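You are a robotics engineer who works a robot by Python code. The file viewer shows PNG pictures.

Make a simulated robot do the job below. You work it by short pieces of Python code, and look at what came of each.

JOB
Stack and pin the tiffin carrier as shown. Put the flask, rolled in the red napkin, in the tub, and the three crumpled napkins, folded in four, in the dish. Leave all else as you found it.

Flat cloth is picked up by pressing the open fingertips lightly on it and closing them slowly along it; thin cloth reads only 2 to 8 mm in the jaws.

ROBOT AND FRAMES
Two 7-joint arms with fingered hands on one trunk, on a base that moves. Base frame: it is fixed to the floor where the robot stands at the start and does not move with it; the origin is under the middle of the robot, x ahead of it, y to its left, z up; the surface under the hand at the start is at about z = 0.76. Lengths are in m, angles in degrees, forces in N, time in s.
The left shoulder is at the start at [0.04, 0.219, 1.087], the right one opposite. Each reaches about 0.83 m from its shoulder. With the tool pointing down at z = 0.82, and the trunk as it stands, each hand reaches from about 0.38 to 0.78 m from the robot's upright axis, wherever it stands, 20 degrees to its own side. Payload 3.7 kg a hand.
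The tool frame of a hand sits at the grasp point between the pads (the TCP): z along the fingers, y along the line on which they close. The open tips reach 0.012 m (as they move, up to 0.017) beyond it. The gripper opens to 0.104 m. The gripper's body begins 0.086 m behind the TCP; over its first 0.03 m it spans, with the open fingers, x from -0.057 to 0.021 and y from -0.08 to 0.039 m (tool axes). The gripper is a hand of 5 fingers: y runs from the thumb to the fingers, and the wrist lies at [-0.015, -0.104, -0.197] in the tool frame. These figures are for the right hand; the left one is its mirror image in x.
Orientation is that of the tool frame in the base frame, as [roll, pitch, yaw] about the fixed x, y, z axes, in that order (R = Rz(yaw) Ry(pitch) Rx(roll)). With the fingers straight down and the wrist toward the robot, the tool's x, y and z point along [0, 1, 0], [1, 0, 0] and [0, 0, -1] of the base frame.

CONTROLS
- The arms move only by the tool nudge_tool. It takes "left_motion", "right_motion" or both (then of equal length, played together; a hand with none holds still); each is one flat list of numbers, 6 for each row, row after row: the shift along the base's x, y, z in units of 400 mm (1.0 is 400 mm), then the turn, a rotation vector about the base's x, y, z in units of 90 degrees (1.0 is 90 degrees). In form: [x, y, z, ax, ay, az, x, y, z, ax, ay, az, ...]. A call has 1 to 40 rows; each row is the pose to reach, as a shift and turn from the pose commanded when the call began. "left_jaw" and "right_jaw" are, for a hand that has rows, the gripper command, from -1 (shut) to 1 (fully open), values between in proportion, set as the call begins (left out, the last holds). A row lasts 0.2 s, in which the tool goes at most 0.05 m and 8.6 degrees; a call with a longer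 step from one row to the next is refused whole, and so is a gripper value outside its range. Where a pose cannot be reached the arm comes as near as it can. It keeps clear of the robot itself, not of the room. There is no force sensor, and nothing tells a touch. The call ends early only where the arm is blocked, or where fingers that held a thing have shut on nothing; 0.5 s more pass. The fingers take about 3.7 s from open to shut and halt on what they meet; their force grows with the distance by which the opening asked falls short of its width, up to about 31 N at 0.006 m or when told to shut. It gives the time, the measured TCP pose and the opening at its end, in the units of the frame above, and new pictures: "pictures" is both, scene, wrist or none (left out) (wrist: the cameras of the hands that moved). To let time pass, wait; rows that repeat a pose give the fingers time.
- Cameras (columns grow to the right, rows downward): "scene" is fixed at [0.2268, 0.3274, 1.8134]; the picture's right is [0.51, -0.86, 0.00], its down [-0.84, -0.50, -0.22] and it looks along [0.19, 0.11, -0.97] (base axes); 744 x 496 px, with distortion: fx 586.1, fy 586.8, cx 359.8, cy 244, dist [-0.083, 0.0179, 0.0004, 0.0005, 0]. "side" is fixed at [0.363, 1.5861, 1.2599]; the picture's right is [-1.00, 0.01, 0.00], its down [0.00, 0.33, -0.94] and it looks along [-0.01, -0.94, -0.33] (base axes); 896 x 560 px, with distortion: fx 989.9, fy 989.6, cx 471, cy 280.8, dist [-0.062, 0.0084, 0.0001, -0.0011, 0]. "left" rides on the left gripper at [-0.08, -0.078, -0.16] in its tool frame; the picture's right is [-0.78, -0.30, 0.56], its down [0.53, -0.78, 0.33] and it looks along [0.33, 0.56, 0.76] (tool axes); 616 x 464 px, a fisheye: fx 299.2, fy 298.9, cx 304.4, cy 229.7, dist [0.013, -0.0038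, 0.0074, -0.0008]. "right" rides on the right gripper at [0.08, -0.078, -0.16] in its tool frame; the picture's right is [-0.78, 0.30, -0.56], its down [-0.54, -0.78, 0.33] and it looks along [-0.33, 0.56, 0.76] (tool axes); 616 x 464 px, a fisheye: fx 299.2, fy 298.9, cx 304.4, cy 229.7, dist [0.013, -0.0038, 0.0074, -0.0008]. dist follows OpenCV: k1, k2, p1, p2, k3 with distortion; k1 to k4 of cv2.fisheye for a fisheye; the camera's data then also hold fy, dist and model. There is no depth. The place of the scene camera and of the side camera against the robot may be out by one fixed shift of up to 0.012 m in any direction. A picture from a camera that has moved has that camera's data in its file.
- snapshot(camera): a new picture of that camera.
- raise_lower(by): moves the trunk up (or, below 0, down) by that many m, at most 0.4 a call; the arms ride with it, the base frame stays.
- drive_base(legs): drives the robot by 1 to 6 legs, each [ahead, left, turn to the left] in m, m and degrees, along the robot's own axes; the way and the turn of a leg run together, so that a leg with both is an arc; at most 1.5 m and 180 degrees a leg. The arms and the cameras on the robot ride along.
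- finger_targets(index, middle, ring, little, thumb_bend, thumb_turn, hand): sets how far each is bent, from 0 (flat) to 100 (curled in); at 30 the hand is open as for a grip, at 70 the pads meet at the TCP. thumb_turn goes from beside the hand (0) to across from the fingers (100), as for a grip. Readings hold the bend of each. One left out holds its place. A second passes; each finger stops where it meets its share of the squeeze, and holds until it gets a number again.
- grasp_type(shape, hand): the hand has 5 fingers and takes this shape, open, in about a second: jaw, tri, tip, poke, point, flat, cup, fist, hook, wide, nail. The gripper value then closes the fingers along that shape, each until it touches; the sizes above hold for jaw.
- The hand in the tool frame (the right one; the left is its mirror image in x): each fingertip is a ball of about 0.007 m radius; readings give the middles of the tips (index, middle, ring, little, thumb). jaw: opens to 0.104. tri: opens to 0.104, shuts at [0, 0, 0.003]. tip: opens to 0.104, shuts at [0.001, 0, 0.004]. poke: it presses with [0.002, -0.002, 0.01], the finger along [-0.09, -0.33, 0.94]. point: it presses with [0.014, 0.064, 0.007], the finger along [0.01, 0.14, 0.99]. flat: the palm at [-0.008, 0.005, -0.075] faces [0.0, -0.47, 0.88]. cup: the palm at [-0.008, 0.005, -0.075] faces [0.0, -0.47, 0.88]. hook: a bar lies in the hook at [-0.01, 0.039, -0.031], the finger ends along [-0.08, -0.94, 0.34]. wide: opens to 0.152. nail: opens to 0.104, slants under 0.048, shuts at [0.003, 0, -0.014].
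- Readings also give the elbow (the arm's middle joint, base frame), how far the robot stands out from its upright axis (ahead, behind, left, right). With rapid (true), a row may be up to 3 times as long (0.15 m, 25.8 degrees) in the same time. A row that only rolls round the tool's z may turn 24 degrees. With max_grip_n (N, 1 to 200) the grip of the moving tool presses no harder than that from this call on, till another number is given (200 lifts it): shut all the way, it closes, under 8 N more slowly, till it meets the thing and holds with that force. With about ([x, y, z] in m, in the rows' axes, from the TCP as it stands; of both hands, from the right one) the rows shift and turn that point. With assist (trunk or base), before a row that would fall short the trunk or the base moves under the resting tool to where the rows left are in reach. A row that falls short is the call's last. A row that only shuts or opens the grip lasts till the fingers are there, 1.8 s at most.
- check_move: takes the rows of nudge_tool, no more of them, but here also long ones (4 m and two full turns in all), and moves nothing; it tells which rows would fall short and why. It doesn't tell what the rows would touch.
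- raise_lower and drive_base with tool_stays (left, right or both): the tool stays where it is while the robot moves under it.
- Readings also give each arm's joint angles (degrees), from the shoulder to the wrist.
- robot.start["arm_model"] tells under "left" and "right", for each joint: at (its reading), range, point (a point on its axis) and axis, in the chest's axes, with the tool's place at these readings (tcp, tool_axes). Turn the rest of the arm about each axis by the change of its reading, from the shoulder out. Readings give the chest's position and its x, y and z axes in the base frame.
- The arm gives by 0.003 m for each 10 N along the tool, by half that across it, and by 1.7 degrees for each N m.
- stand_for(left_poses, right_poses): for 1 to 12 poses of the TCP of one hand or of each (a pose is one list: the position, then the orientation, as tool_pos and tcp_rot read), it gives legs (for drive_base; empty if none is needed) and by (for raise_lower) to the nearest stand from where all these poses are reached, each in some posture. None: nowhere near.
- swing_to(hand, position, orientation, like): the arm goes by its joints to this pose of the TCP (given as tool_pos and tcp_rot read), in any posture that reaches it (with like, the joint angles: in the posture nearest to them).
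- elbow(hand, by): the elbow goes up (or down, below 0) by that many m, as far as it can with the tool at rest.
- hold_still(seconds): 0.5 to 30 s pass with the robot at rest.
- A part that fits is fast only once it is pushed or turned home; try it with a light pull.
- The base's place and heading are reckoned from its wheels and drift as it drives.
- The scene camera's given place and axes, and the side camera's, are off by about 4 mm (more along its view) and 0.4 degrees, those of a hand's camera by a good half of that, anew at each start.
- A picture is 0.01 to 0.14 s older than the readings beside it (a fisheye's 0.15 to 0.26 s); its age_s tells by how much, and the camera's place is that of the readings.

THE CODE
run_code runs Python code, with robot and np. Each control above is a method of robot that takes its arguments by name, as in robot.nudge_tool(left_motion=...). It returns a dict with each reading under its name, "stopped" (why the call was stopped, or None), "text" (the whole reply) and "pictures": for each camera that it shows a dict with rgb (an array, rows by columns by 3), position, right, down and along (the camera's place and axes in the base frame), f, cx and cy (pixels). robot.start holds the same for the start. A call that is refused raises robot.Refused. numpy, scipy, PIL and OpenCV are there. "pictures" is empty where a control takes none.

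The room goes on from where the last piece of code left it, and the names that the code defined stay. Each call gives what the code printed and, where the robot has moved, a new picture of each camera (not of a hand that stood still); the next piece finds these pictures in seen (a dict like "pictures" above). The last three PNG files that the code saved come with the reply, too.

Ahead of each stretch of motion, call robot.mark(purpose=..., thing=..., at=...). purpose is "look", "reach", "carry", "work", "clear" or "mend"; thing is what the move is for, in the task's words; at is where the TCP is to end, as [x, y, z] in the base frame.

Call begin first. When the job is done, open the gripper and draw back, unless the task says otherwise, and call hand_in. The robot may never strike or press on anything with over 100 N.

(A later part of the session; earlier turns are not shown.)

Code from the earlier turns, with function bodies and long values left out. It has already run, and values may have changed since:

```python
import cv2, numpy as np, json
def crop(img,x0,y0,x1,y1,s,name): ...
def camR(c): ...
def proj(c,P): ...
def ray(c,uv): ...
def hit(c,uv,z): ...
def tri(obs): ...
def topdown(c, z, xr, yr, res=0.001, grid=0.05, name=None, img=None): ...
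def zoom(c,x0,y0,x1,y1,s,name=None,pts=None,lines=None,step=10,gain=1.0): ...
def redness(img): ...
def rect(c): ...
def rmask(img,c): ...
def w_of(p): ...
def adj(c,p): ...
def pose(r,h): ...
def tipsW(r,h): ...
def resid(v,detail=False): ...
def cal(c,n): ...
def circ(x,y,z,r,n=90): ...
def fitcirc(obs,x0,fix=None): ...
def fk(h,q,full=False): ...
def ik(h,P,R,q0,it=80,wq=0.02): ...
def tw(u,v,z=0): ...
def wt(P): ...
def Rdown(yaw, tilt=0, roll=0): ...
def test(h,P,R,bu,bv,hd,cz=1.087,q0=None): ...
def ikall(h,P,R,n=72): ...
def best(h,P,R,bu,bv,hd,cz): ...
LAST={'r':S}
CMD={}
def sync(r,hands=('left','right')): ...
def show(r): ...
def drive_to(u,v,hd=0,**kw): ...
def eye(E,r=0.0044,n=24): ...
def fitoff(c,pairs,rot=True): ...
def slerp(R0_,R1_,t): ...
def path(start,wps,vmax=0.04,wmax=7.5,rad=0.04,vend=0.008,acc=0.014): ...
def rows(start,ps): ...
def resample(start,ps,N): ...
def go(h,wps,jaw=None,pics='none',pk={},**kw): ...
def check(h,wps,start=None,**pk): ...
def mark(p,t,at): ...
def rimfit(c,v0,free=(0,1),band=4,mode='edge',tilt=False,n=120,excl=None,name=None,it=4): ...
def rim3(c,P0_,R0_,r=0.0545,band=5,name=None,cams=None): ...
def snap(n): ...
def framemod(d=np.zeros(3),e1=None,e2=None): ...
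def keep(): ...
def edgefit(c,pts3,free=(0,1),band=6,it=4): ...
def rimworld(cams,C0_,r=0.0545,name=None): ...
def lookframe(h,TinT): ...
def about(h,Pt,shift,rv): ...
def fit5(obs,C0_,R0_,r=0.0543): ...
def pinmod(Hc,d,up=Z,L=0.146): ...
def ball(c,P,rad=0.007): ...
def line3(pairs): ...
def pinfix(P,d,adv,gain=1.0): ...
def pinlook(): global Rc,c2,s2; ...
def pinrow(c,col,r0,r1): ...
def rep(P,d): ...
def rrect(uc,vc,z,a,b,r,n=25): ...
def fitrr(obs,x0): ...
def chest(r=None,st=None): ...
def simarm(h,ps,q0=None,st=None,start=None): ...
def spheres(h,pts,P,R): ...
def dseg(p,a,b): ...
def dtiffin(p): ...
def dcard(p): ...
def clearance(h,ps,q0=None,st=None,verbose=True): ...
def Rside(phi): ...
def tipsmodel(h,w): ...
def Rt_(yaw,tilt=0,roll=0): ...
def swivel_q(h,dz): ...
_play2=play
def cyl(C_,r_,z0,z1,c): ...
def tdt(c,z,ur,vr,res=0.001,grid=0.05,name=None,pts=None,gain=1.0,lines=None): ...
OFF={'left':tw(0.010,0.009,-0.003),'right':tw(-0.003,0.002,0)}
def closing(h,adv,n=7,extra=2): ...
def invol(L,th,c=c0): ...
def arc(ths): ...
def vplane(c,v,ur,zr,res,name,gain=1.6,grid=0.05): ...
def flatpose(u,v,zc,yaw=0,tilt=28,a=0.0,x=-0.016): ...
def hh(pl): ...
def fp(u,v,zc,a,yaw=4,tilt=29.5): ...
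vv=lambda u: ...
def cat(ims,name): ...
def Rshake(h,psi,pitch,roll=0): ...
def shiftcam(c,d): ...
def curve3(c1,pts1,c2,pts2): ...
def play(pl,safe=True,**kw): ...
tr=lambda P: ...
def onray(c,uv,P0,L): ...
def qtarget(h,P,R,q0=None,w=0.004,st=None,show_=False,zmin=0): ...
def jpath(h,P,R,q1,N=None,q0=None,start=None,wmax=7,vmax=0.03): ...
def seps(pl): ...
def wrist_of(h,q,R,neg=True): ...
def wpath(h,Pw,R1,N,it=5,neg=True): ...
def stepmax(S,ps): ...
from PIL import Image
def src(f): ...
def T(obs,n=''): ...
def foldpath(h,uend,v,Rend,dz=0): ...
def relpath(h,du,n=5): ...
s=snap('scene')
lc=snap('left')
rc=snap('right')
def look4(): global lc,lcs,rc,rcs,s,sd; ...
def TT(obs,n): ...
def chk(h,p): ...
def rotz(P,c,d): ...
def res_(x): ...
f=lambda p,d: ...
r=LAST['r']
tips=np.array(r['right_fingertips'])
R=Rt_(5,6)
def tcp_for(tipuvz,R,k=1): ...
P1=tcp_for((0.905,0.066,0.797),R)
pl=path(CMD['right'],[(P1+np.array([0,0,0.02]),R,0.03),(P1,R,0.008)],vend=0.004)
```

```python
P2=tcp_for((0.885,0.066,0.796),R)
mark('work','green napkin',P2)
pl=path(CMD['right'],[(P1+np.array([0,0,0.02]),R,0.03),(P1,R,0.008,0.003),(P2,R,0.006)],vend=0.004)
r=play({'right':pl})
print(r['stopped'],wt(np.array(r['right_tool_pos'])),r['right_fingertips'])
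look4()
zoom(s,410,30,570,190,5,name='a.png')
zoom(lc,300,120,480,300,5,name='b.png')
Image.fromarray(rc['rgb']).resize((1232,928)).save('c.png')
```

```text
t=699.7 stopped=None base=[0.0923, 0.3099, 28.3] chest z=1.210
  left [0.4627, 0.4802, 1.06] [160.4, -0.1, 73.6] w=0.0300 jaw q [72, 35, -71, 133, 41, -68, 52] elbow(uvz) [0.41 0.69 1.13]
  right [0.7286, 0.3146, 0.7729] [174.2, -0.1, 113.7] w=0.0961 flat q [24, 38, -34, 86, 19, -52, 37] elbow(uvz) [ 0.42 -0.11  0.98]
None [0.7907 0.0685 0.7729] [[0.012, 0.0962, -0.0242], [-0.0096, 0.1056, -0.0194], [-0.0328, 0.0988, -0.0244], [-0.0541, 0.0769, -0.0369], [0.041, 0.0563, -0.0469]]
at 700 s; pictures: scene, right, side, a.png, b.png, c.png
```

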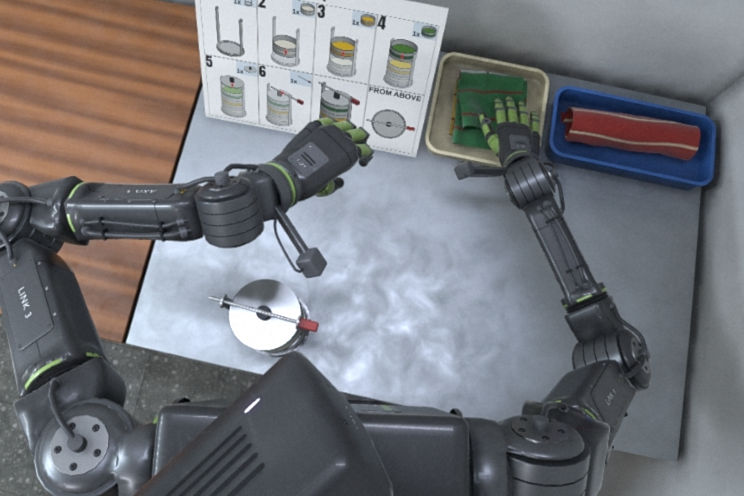

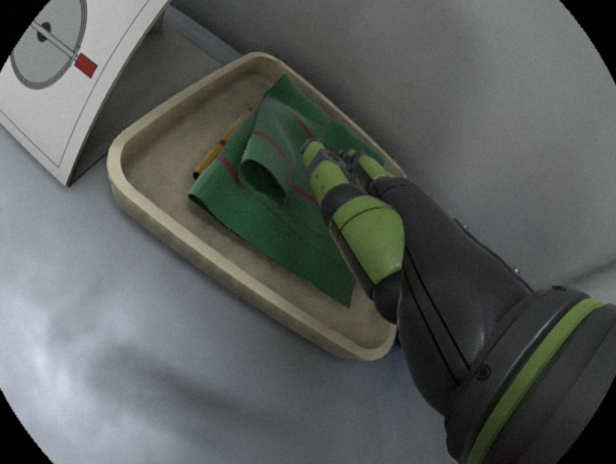

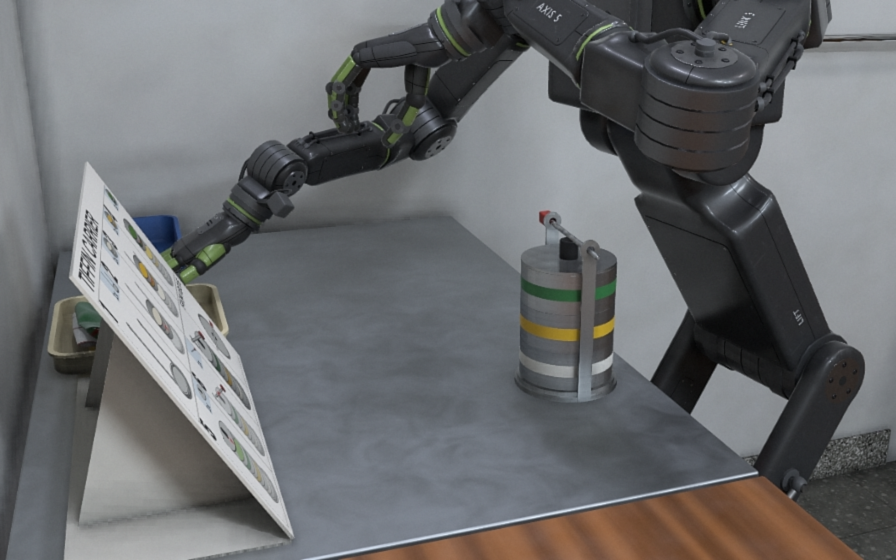

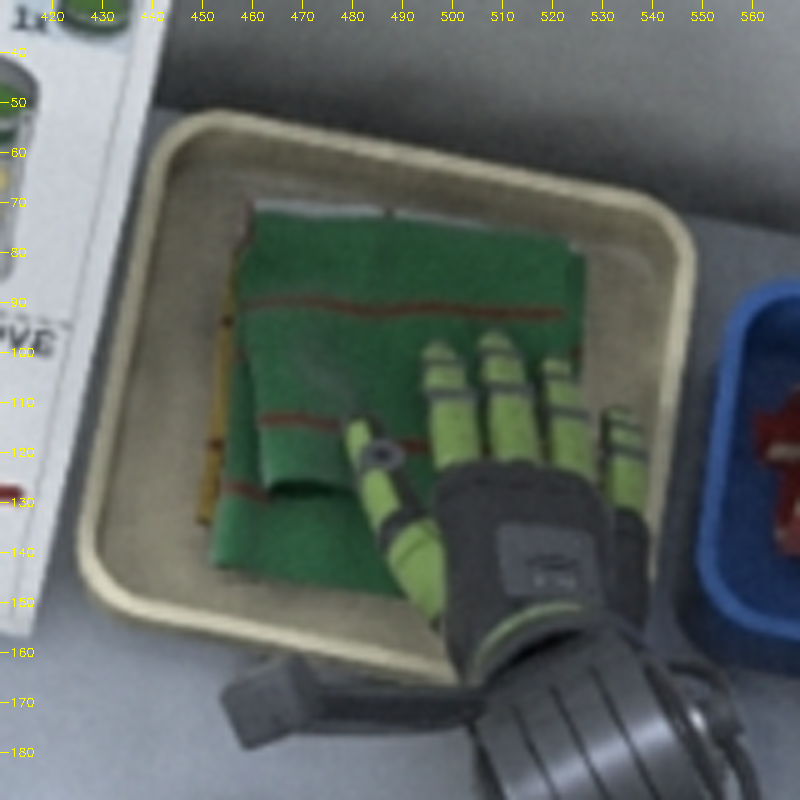

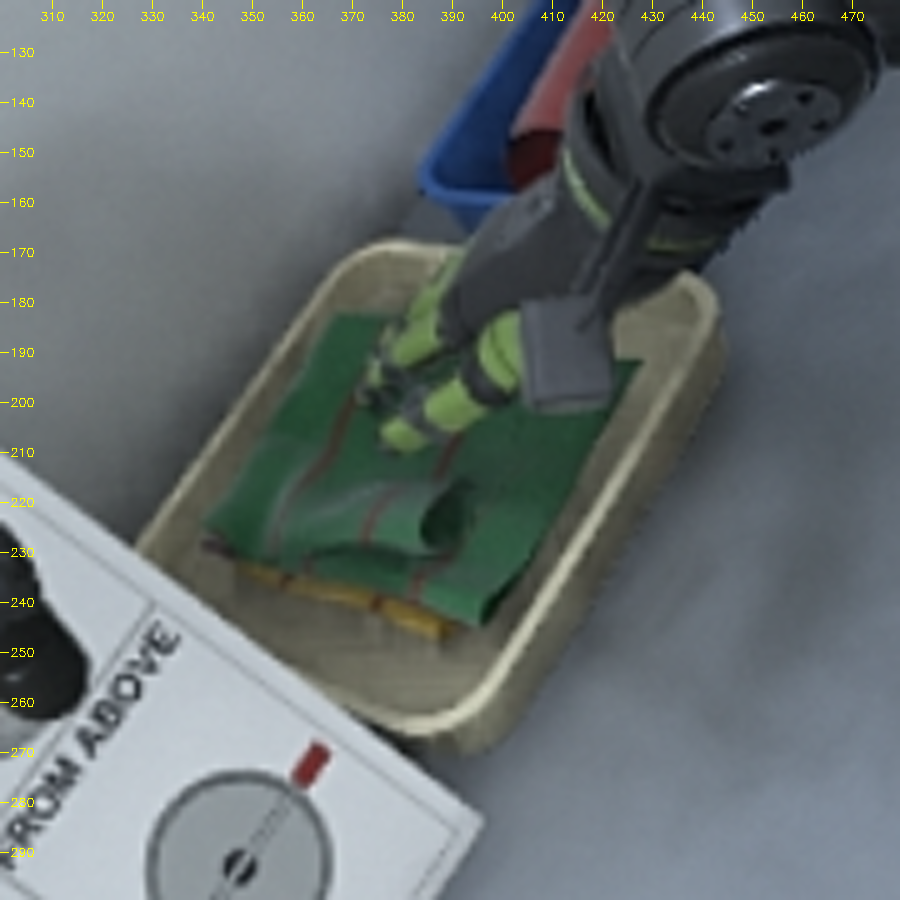

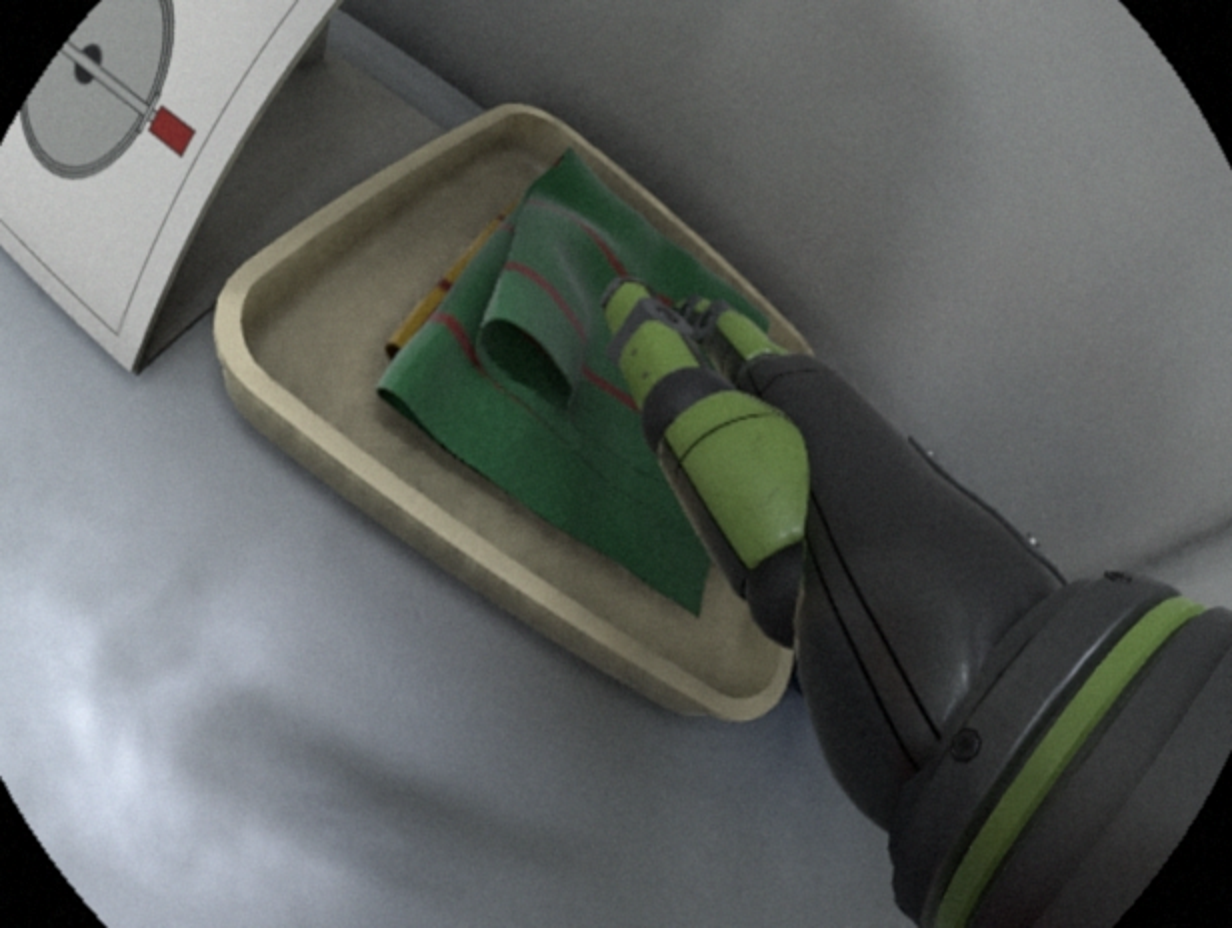

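```python
r=LAST['r']; tips=np.array(r['right_fingertips'])
print([np.round(wt(CMD['right'][0]+R@t+OFF['right']),3) for t in tips], r['right_bend'])
s0,lc0,rc0=s,lc,rc
P3=CMD['right'][0]+np.array([0,0,-0.009])
mark('work','green napkin',P3)
r=play({'right':path(CMD['right'],[(P3,R,0.005)],vend=0.003)})
tips=np.array(r['right_fingertips'])
print(tips,[np.round(wt(np.array(r['right_tool_pos'])+R@t+OFF['right']),3) for t in tips], r['right_bend'])
look4()
a=zoom(s0,430,50,550,170,6,name='a0.png'); b=zoom(s,430,50,550,170,6,name='a1.png')
cat([Image.open('a0.png'),Image.open('a1.png')],'a.png')
zoom(lc0,330,165,440,260,7,name='b0.png'); zoom(lc,330,165,440,260,7,name='b1.png')
cat([Image.open('b0.png'),Image.open('b1.png')],'b.png')
Image.fromarray(rc['rgb']).resize((1232,928)).save('c.png')
```

```text
[array([0.879, 0.088, 0.807]), array([0.89 , 0.067, 0.803]), array([0.885, 0.043, 0.807]), array([0.864, 0.02 , 0.817]), array([0.834, 0.113, 0.825])] [0.0, 0.0, 0.0, 0.0, 71.0, 0.0]
t=700.4 stopped=None base=[0.0923, 0.3099, 28.3] chest z=1.210
  left [0.4627, 0.4803, 1.06] [160.4, -0.1, 73.6] w=0.0300 jaw q [72, 35, -71, 133, 41, -68, 52] elbow(uvz) [0.41 0.69 1.13]
  right [0.7285, 0.3144, 0.7636] [174.3, -0.1, 113.7] w=0.0961 flat q [23, 37, -34, 85, 19, -51, 37] elbow(uvz) [ 0.41 -0.11  0.98]
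[[ 0.012   0.0962 -0.0242]
 [-0.0096  0.1056 -0.0194]
 [-0.0328  0.0988 -0.0244]
 [-0.0541  0.0769 -0.0369]
 [ 0.041   0.0563 -0.0469]] [array([0.878, 0.087, 0.798]), array([0.89 , 0.067, 0.794]), array([0.885, 0.043, 0.798]), array([0.864, 0.02 , 0.808]), array([0.834, 0.113, 0.816])] [0.0, 0.0, 0.0, 0.0, 71.0, 0.0]
Traceback (most recent call last):
  File "code325", line 11, in <module>
    cat([Image.open('a0.png'),Image.open('a1.png')],'a.png')
    ~~~^^^^^^^^^^^^^^^^^^^^^^^^^^^^^^^^^^^^^^^^^^^^^^^^^^^^^
  File "code116", line 2, in cat
    H=max(i.shape[0] for i in ims); Image.fromarray(np.hstack([np.pad(i,((0,H-i.shape[0]),(0,4),(0,0))) for i in ims])).save(name)
  File "code116", line 2, in <genexpr>
    H=max(i.shape[0] for i in ims); Image.fromarray(np.hstack([np.pad(i,((0,H-i.shape[0]),(0,4),(0,0))) for i in ims])).save(name)
          ^^^^^^^
AttributeError: 'PngImageFile' object has no attribute 'shape'. Did you mean: 'save'?
at 700 s; pictures: scene, right, side, a0.png, a1.png
```

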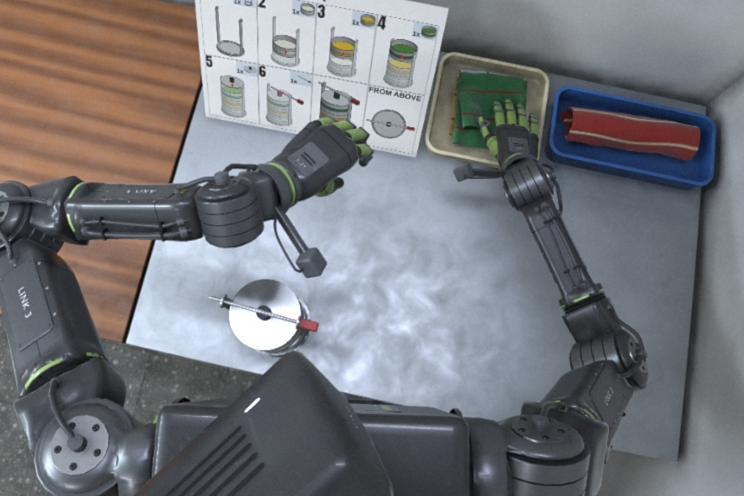

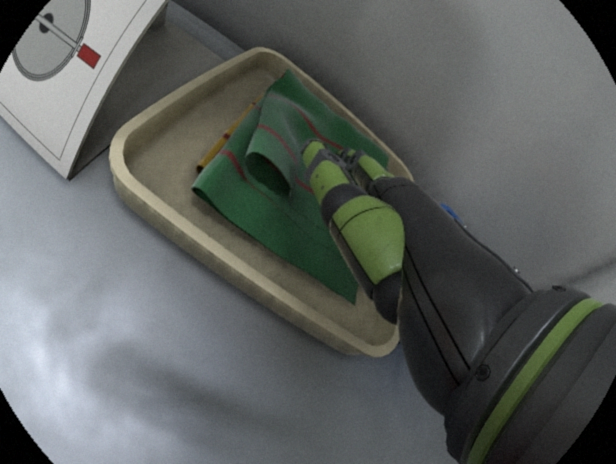

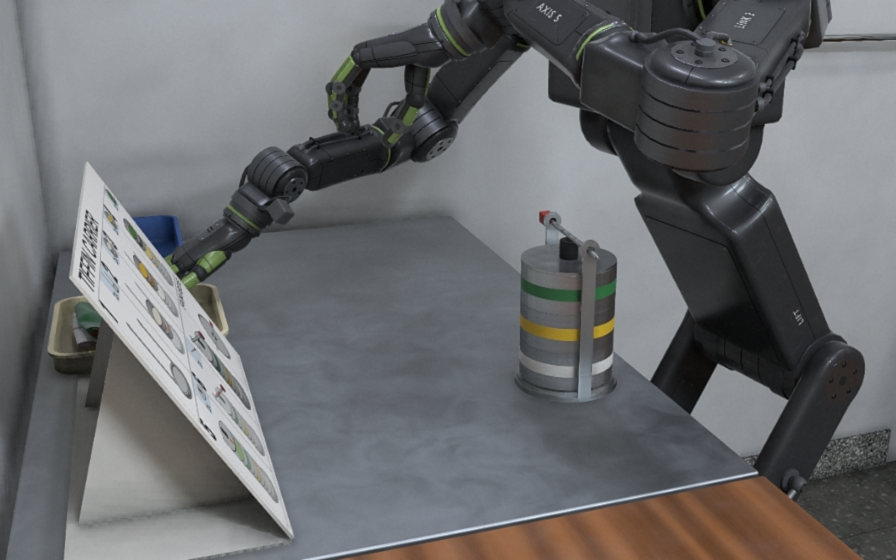

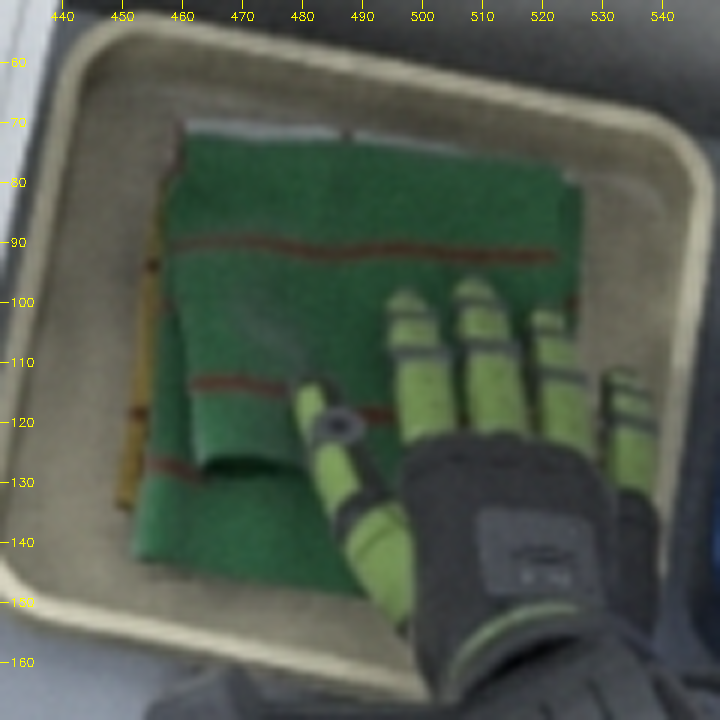

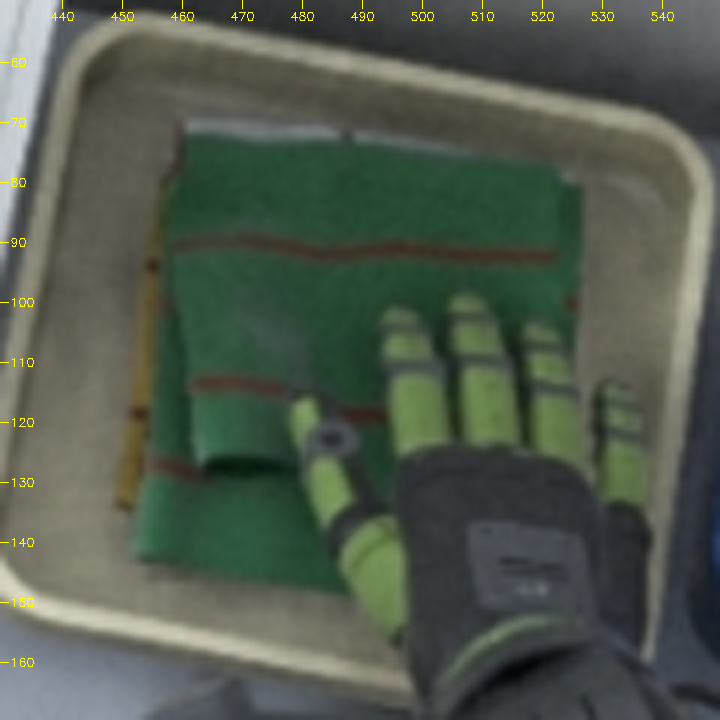

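```python
def side2(c0,c1,box,sc,name):
    zoom(c0,*box,sc,name='_0.png'); zoom(c1,*box,sc,name='_1.png')
    a=np.array(Image.open('_0.png').convert('RGB')); b=np.array(Image.open('_1.png').convert('RGB'))
    import os; os.remove('_0.png'); os.remove('_1.png')
    cat([a,b],name)
side2(lc0,lc,(330,165,440,260),7,'b.png')
zoom(rc,180,50,420,320,4,name='c.png')
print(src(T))
```

```text
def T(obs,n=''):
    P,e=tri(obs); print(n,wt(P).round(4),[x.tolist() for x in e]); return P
at 700 s; pictures: b.png, c.png
```

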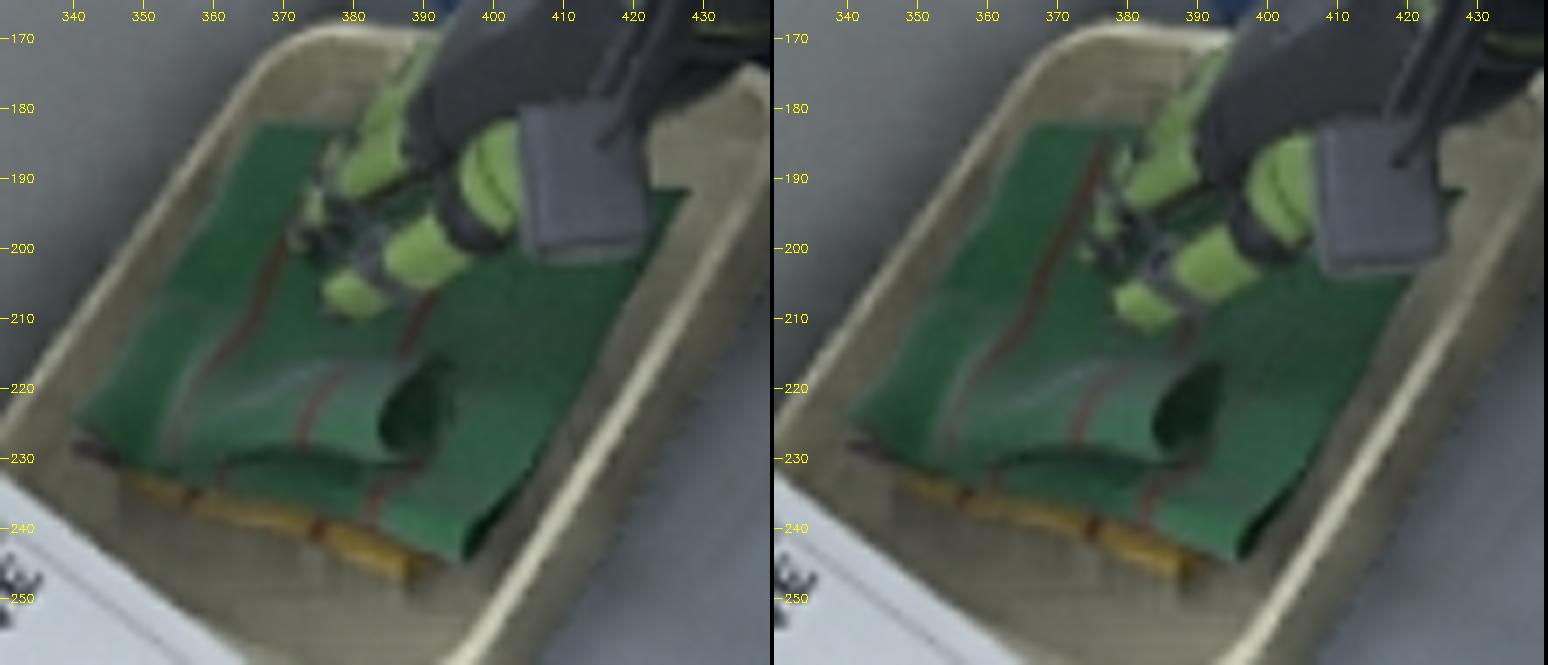

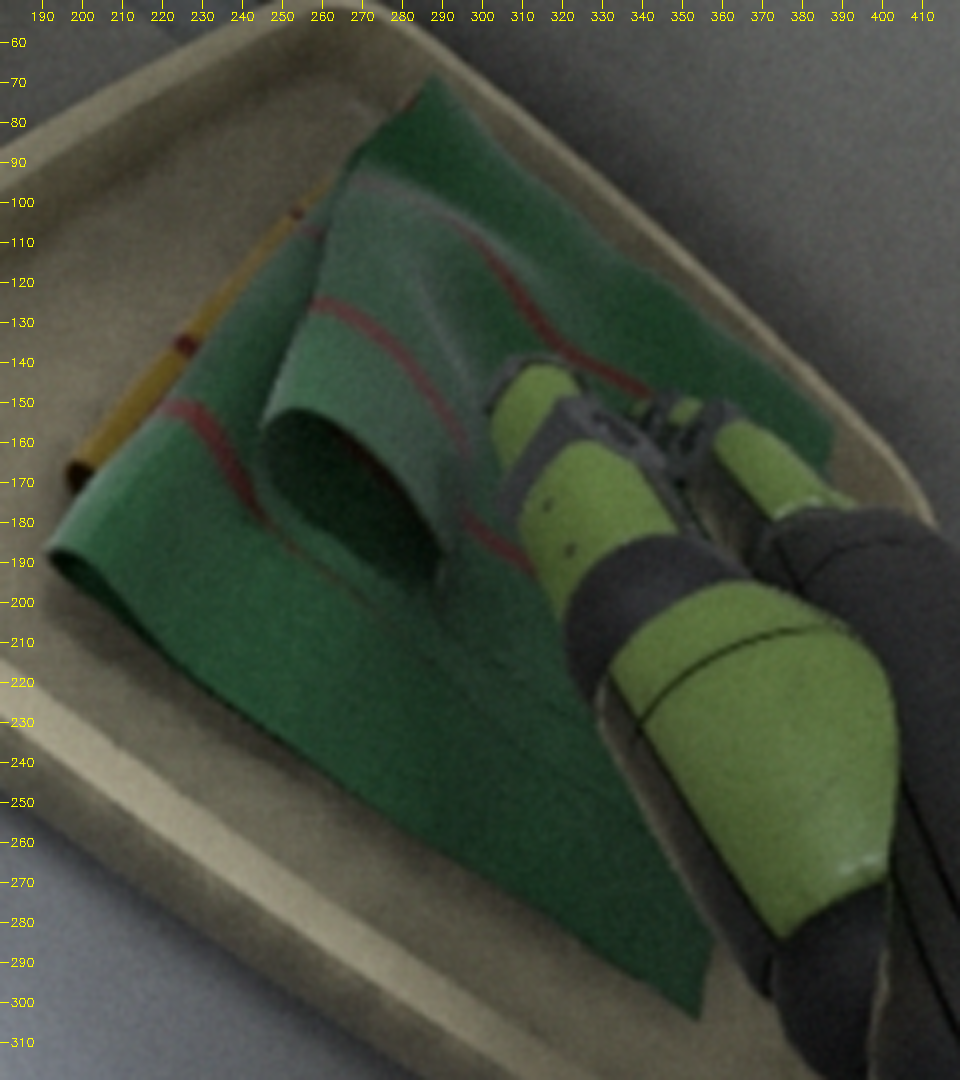

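```python
for uv in [(335,145.5),(320,136)]:
  for z in [0.775,0.78,0.785,0.79,0.795,0.80]:
    P=hit(rc,uv,z); print(uv,z,np.round(wt(P),3),np.round(proj(s,P),1),np.round(proj(lc,P),1))
pts=[np.array(r['right_tool_pos'])+R@t+OFF['right'] for t in tips]
for p in pts: print(np.round(proj(s,p),1),np.round(proj(lc,p),1),np.round(proj(rc,p),1))
T([(s,(522.5,92.4)),(lc,(377,183.5))],'stripe1 right end')
T([(s,(523,78)),(lc,(366,182.3))],'crease right')
```

```text
(335, 145.5) 0.775 [0.93  0.092 0.775] [494.8  85.7] [363.7 208.6]
(335, 145.5) 0.78 [0.921 0.093 0.78 ] [493.9  88.1] [364.7 208.4]
(335, 145.5) 0.785 [0.913 0.095 0.785] [493.   90.6] [365.8 208.3]
(335, 145.5) 0.79 [0.904 0.097 0.79 ] [492.   93.1] [366.9 208.1]
(335, 145.5) 0.795 [0.895 0.098 0.795] [491.1  95.7] [368.  207.9]
(335, 145.5) 0.8 [0.887 0.1   0.8  ] [490.1  98.3] [369.2 207.7]
(320, 136) 0.775 [0.924 0.108 0.775] [486.   86.4] [361.3 214.9]
(320, 136) 0.78 [0.916 0.11  0.78 ] [485.4  88.8] [362.4 214.6]
(320, 136) 0.785 [0.908 0.111 0.785] [484.7  91.3] [363.5 214.3]
(320, 136) 0.79 [0.899 0.112 0.79 ] [484.   93.8] [364.7 213.9]
(320, 136) 0.795 [0.891 0.113 0.795] [483.4  96.3] [365.9 213.6]
(320, 136) 0.8 [0.882 0.114 0.8  ] [482.7  98.9] [367.1 213.2]
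[495.7 104.1] [375.8 204.3] [342.7 163.8]
[506.7 101.6] [377.8 197.1] [360.9 175.8]
[519.  105.5] [384.3 187.7] [383.6 195.9]
[531.  115.4] [394.7 177.4] [409.5 225.6]
[481.2 118.1] [380.4 211.9] [316.4 157.7]
stripe1 right end [0.9092 0.0394 0.803 ] [[0.7, 1.0], [-1.0, 0.4]]
crease right [0.9373 0.0436 0.8081] [[0.6, 0.8], [-0.8, 0.3]]
at 700 s; pictures: none, as the robot has not moved
```

```python
s0,lc0,rc0=s,lc,rc
P4=CMD['right'][0]+np.array([0,0,-0.006]); P5=P4+(tw(-0.015,0,0)-tw(0,0,0))
mark('work','green napkin',P5)
r=play({'right':path(CMD['right'],[(P4,R,0.004,0.002),(P5,R,0.005)],vend=0.003)})
tips=np.array(r['right_fingertips'])
print([np.round(wt(np.array(r['right_tool_pos'])+R@t+OFF['right']),3) for t in tips], r['right_bend'], wt(CMD['right'][0]), wt(np.array(r['right_tool_pos'])))
look4()
side2(s0,s,(430,50,550,170),6,'a.png'); side2(lc0,lc,(330,165,440,260),7,'b.png')
zoom(rc,180,40,420,310,4,name='c.png')
```

```text
t=701.9 stopped=None base=[0.0923, 0.3099, 28.3] chest z=1.211
  left [0.4628, 0.4801, 1.0602] [160.4, -0.1, 73.6] w=0.0300 jaw q [72, 35, -71, 133, 41, -68, 52] elbow(uvz) [0.41 0.69 1.13]
  right [0.7141, 0.3094, 0.7581] [174.2, -0.1, 113.7] w=0.0961 flat q [21, 38, -34, 88, 17, -51, 39] elbow(uvz) [ 0.4  -0.11  0.98]
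[array([0.863, 0.087, 0.792]), array([0.875, 0.067, 0.788]), array([0.869, 0.043, 0.793]), array([0.848, 0.02 , 0.803]), array([0.819, 0.112, 0.811])] [0.0, 0.0, 0.0, 0.0, 71.0, 0.0] [0.7758 0.0685 0.7576] [0.7753 0.0682 0.7581]
at 702 s; pictures: scene, right, side, a.png, b.png, c.png
```

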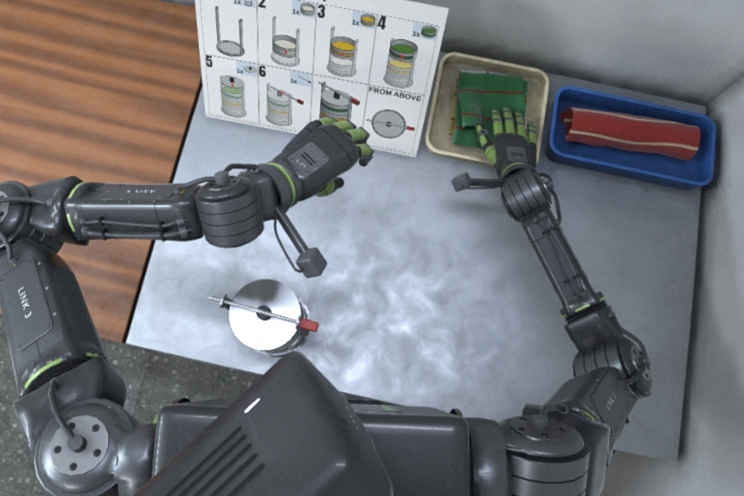

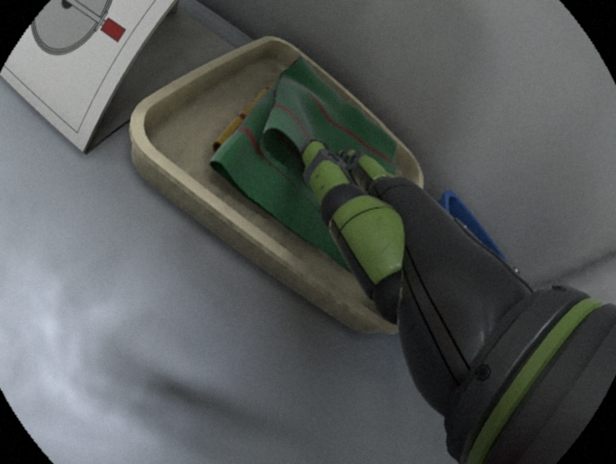

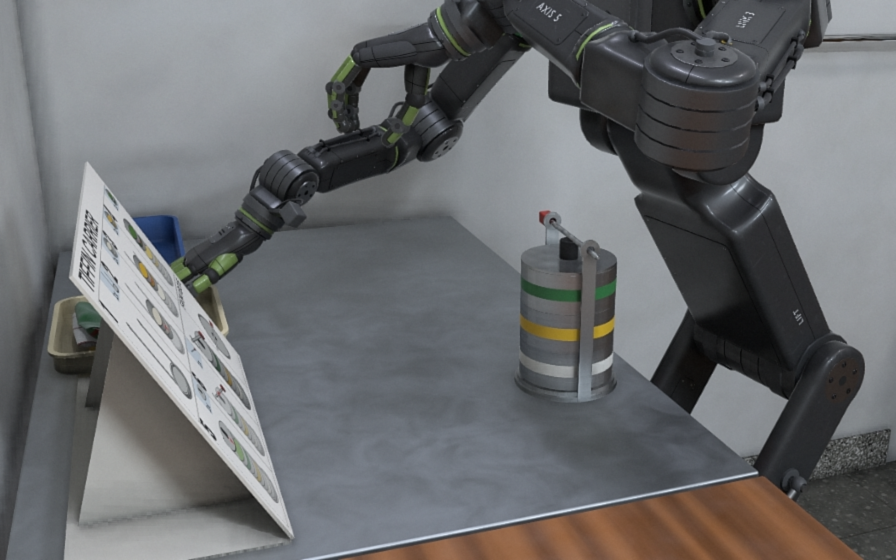

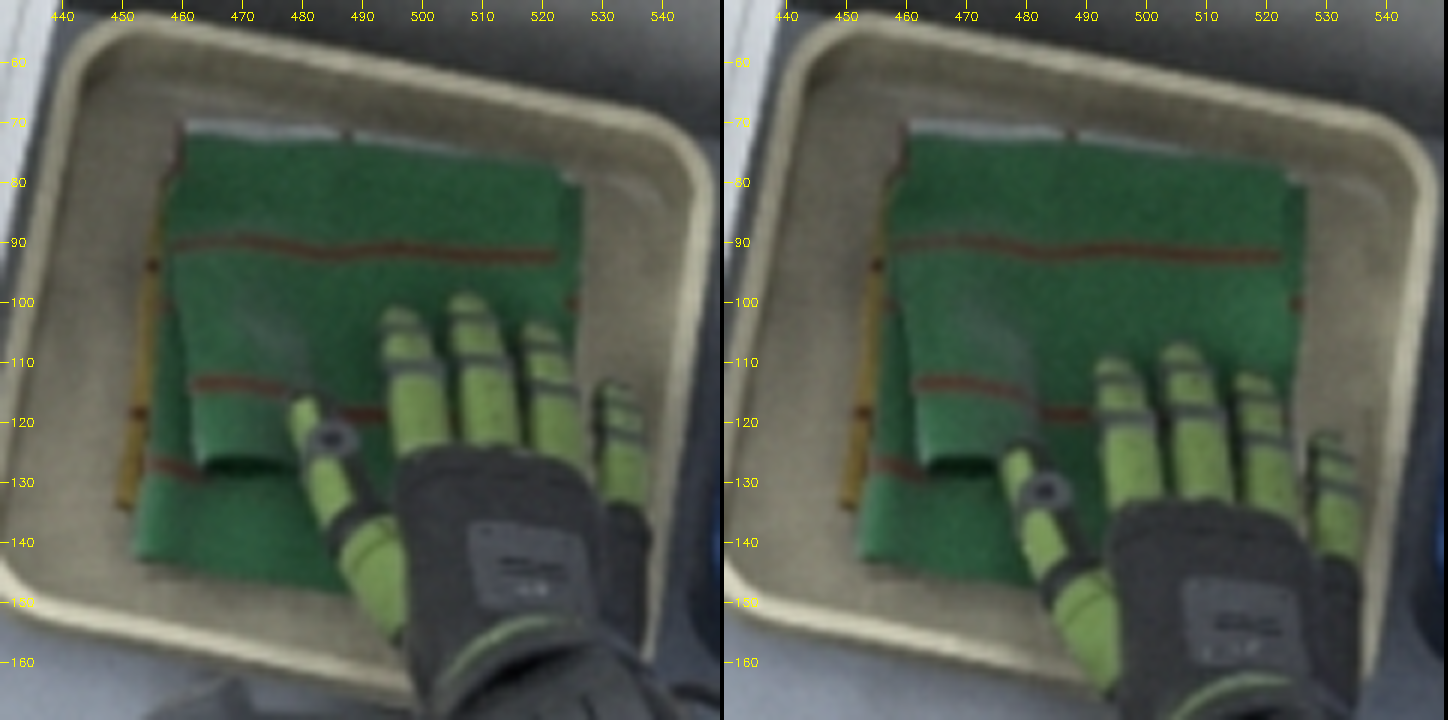

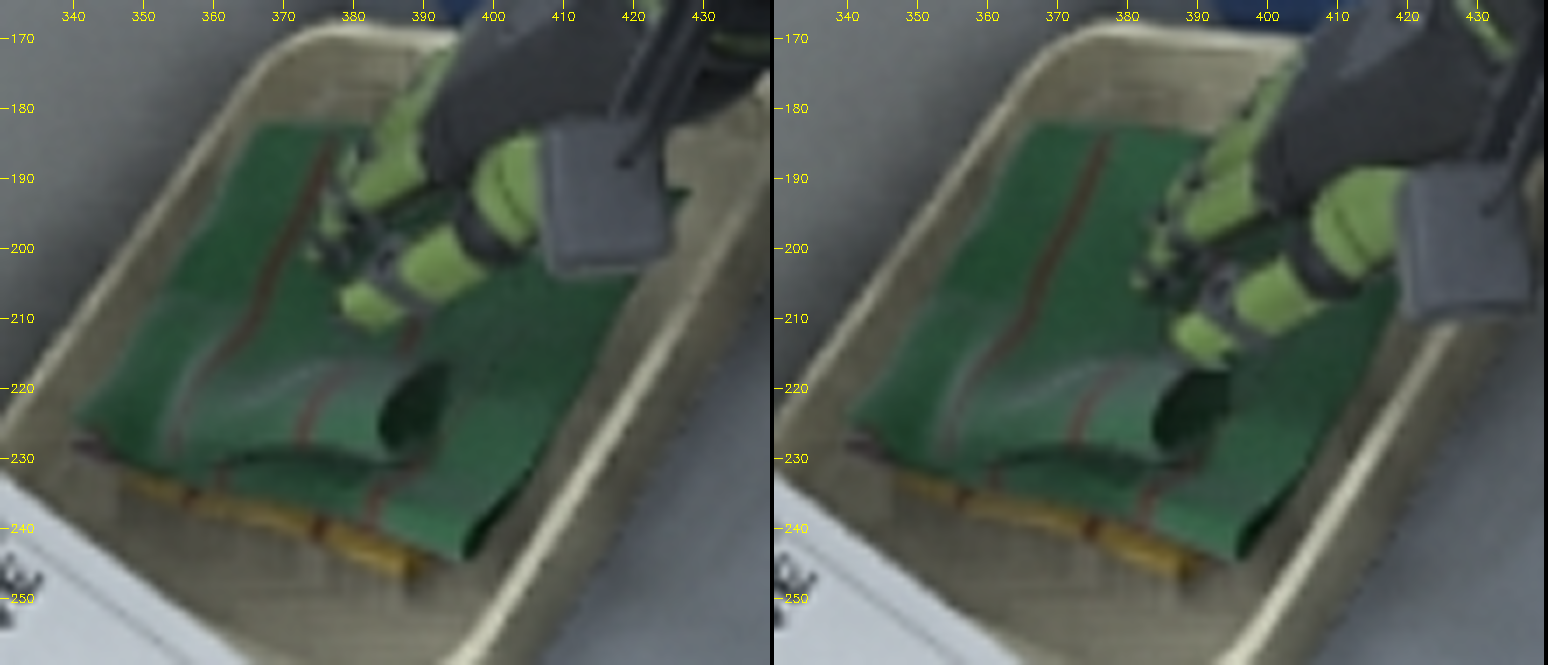

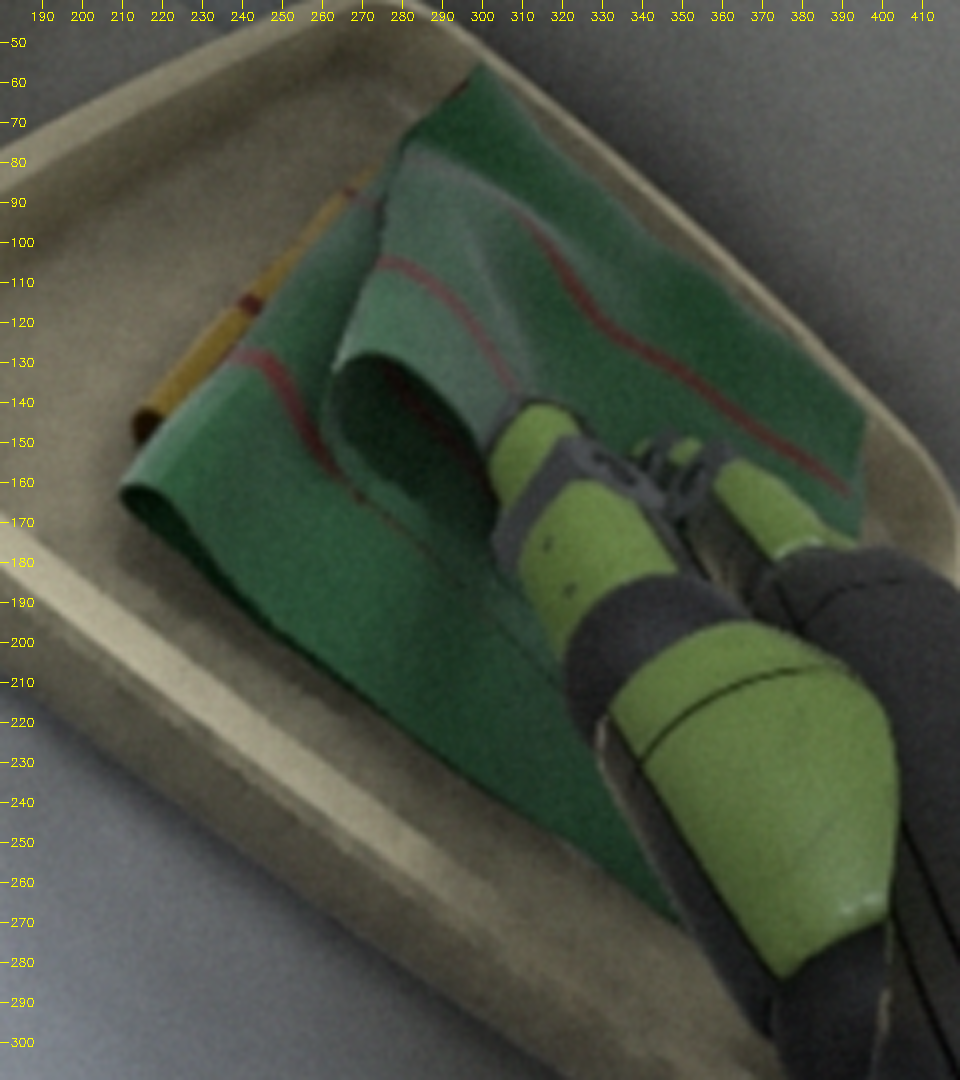

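```python
s0,lc0,rc0=s,lc,rc
P4=CMD['right'][0]+np.array([0,0,-0.0065]); P5=P4+(tw(-0.012,0,-0.0005)-tw(0,0,0))
mark('work','green napkin',P5)
r=play({'right':path(CMD['right'],[(P4,R,0.004,0.001),(P5,R,0.005)],vend=0.003)})
tips=np.array(r['right_fingertips'])
print([np.round(wt(np.array(r['right_tool_pos'])+R@t+OFF['right']),3) for t in tips], r['right_bend'], wt(CMD['right'][0]), wt(np.array(r['right_tool_pos'])),r['right_tcp_rot'])
look4()
side2(s0,s,(430,50,550,170),6,'a.png'); side2(lc0,lc,(330,165,440,260),7,'b.png')
zoom(rc,190,30,430,300,4,name='c.png')
```

```text
t=703.3 stopped=None base=[0.0923, 0.3099, 28.3] chest z=1.211
  left [0.4627, 0.4803, 1.06] [160.4, -0.1, 73.6] w=0.0300 jaw q [72, 35, -71, 133, 41, -68, 52] elbow(uvz) [0.41 0.69 1.13]
  right [0.7032, 0.3056, 0.7509] [174.2, -0.1, 113.7] w=0.0961 flat q [19, 38, -34, 89, 16, -50, 41] elbow(uvz) [ 0.39 -0.12  0.97]
[array([0.851, 0.087, 0.785]), array([0.863, 0.066, 0.781]), array([0.858, 0.043, 0.785]), array([0.837, 0.019, 0.796]), array([0.807, 0.112, 0.803])] [0.0, 0.0, 0.0, 0.0, 71.0, 0.0] [0.7638 0.0685 0.7506] [0.7637 0.068  0.7509] [174.2, -0.1, 113.7]
at 703 s; pictures: scene, right, side, a.png, b.png, c.png
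```

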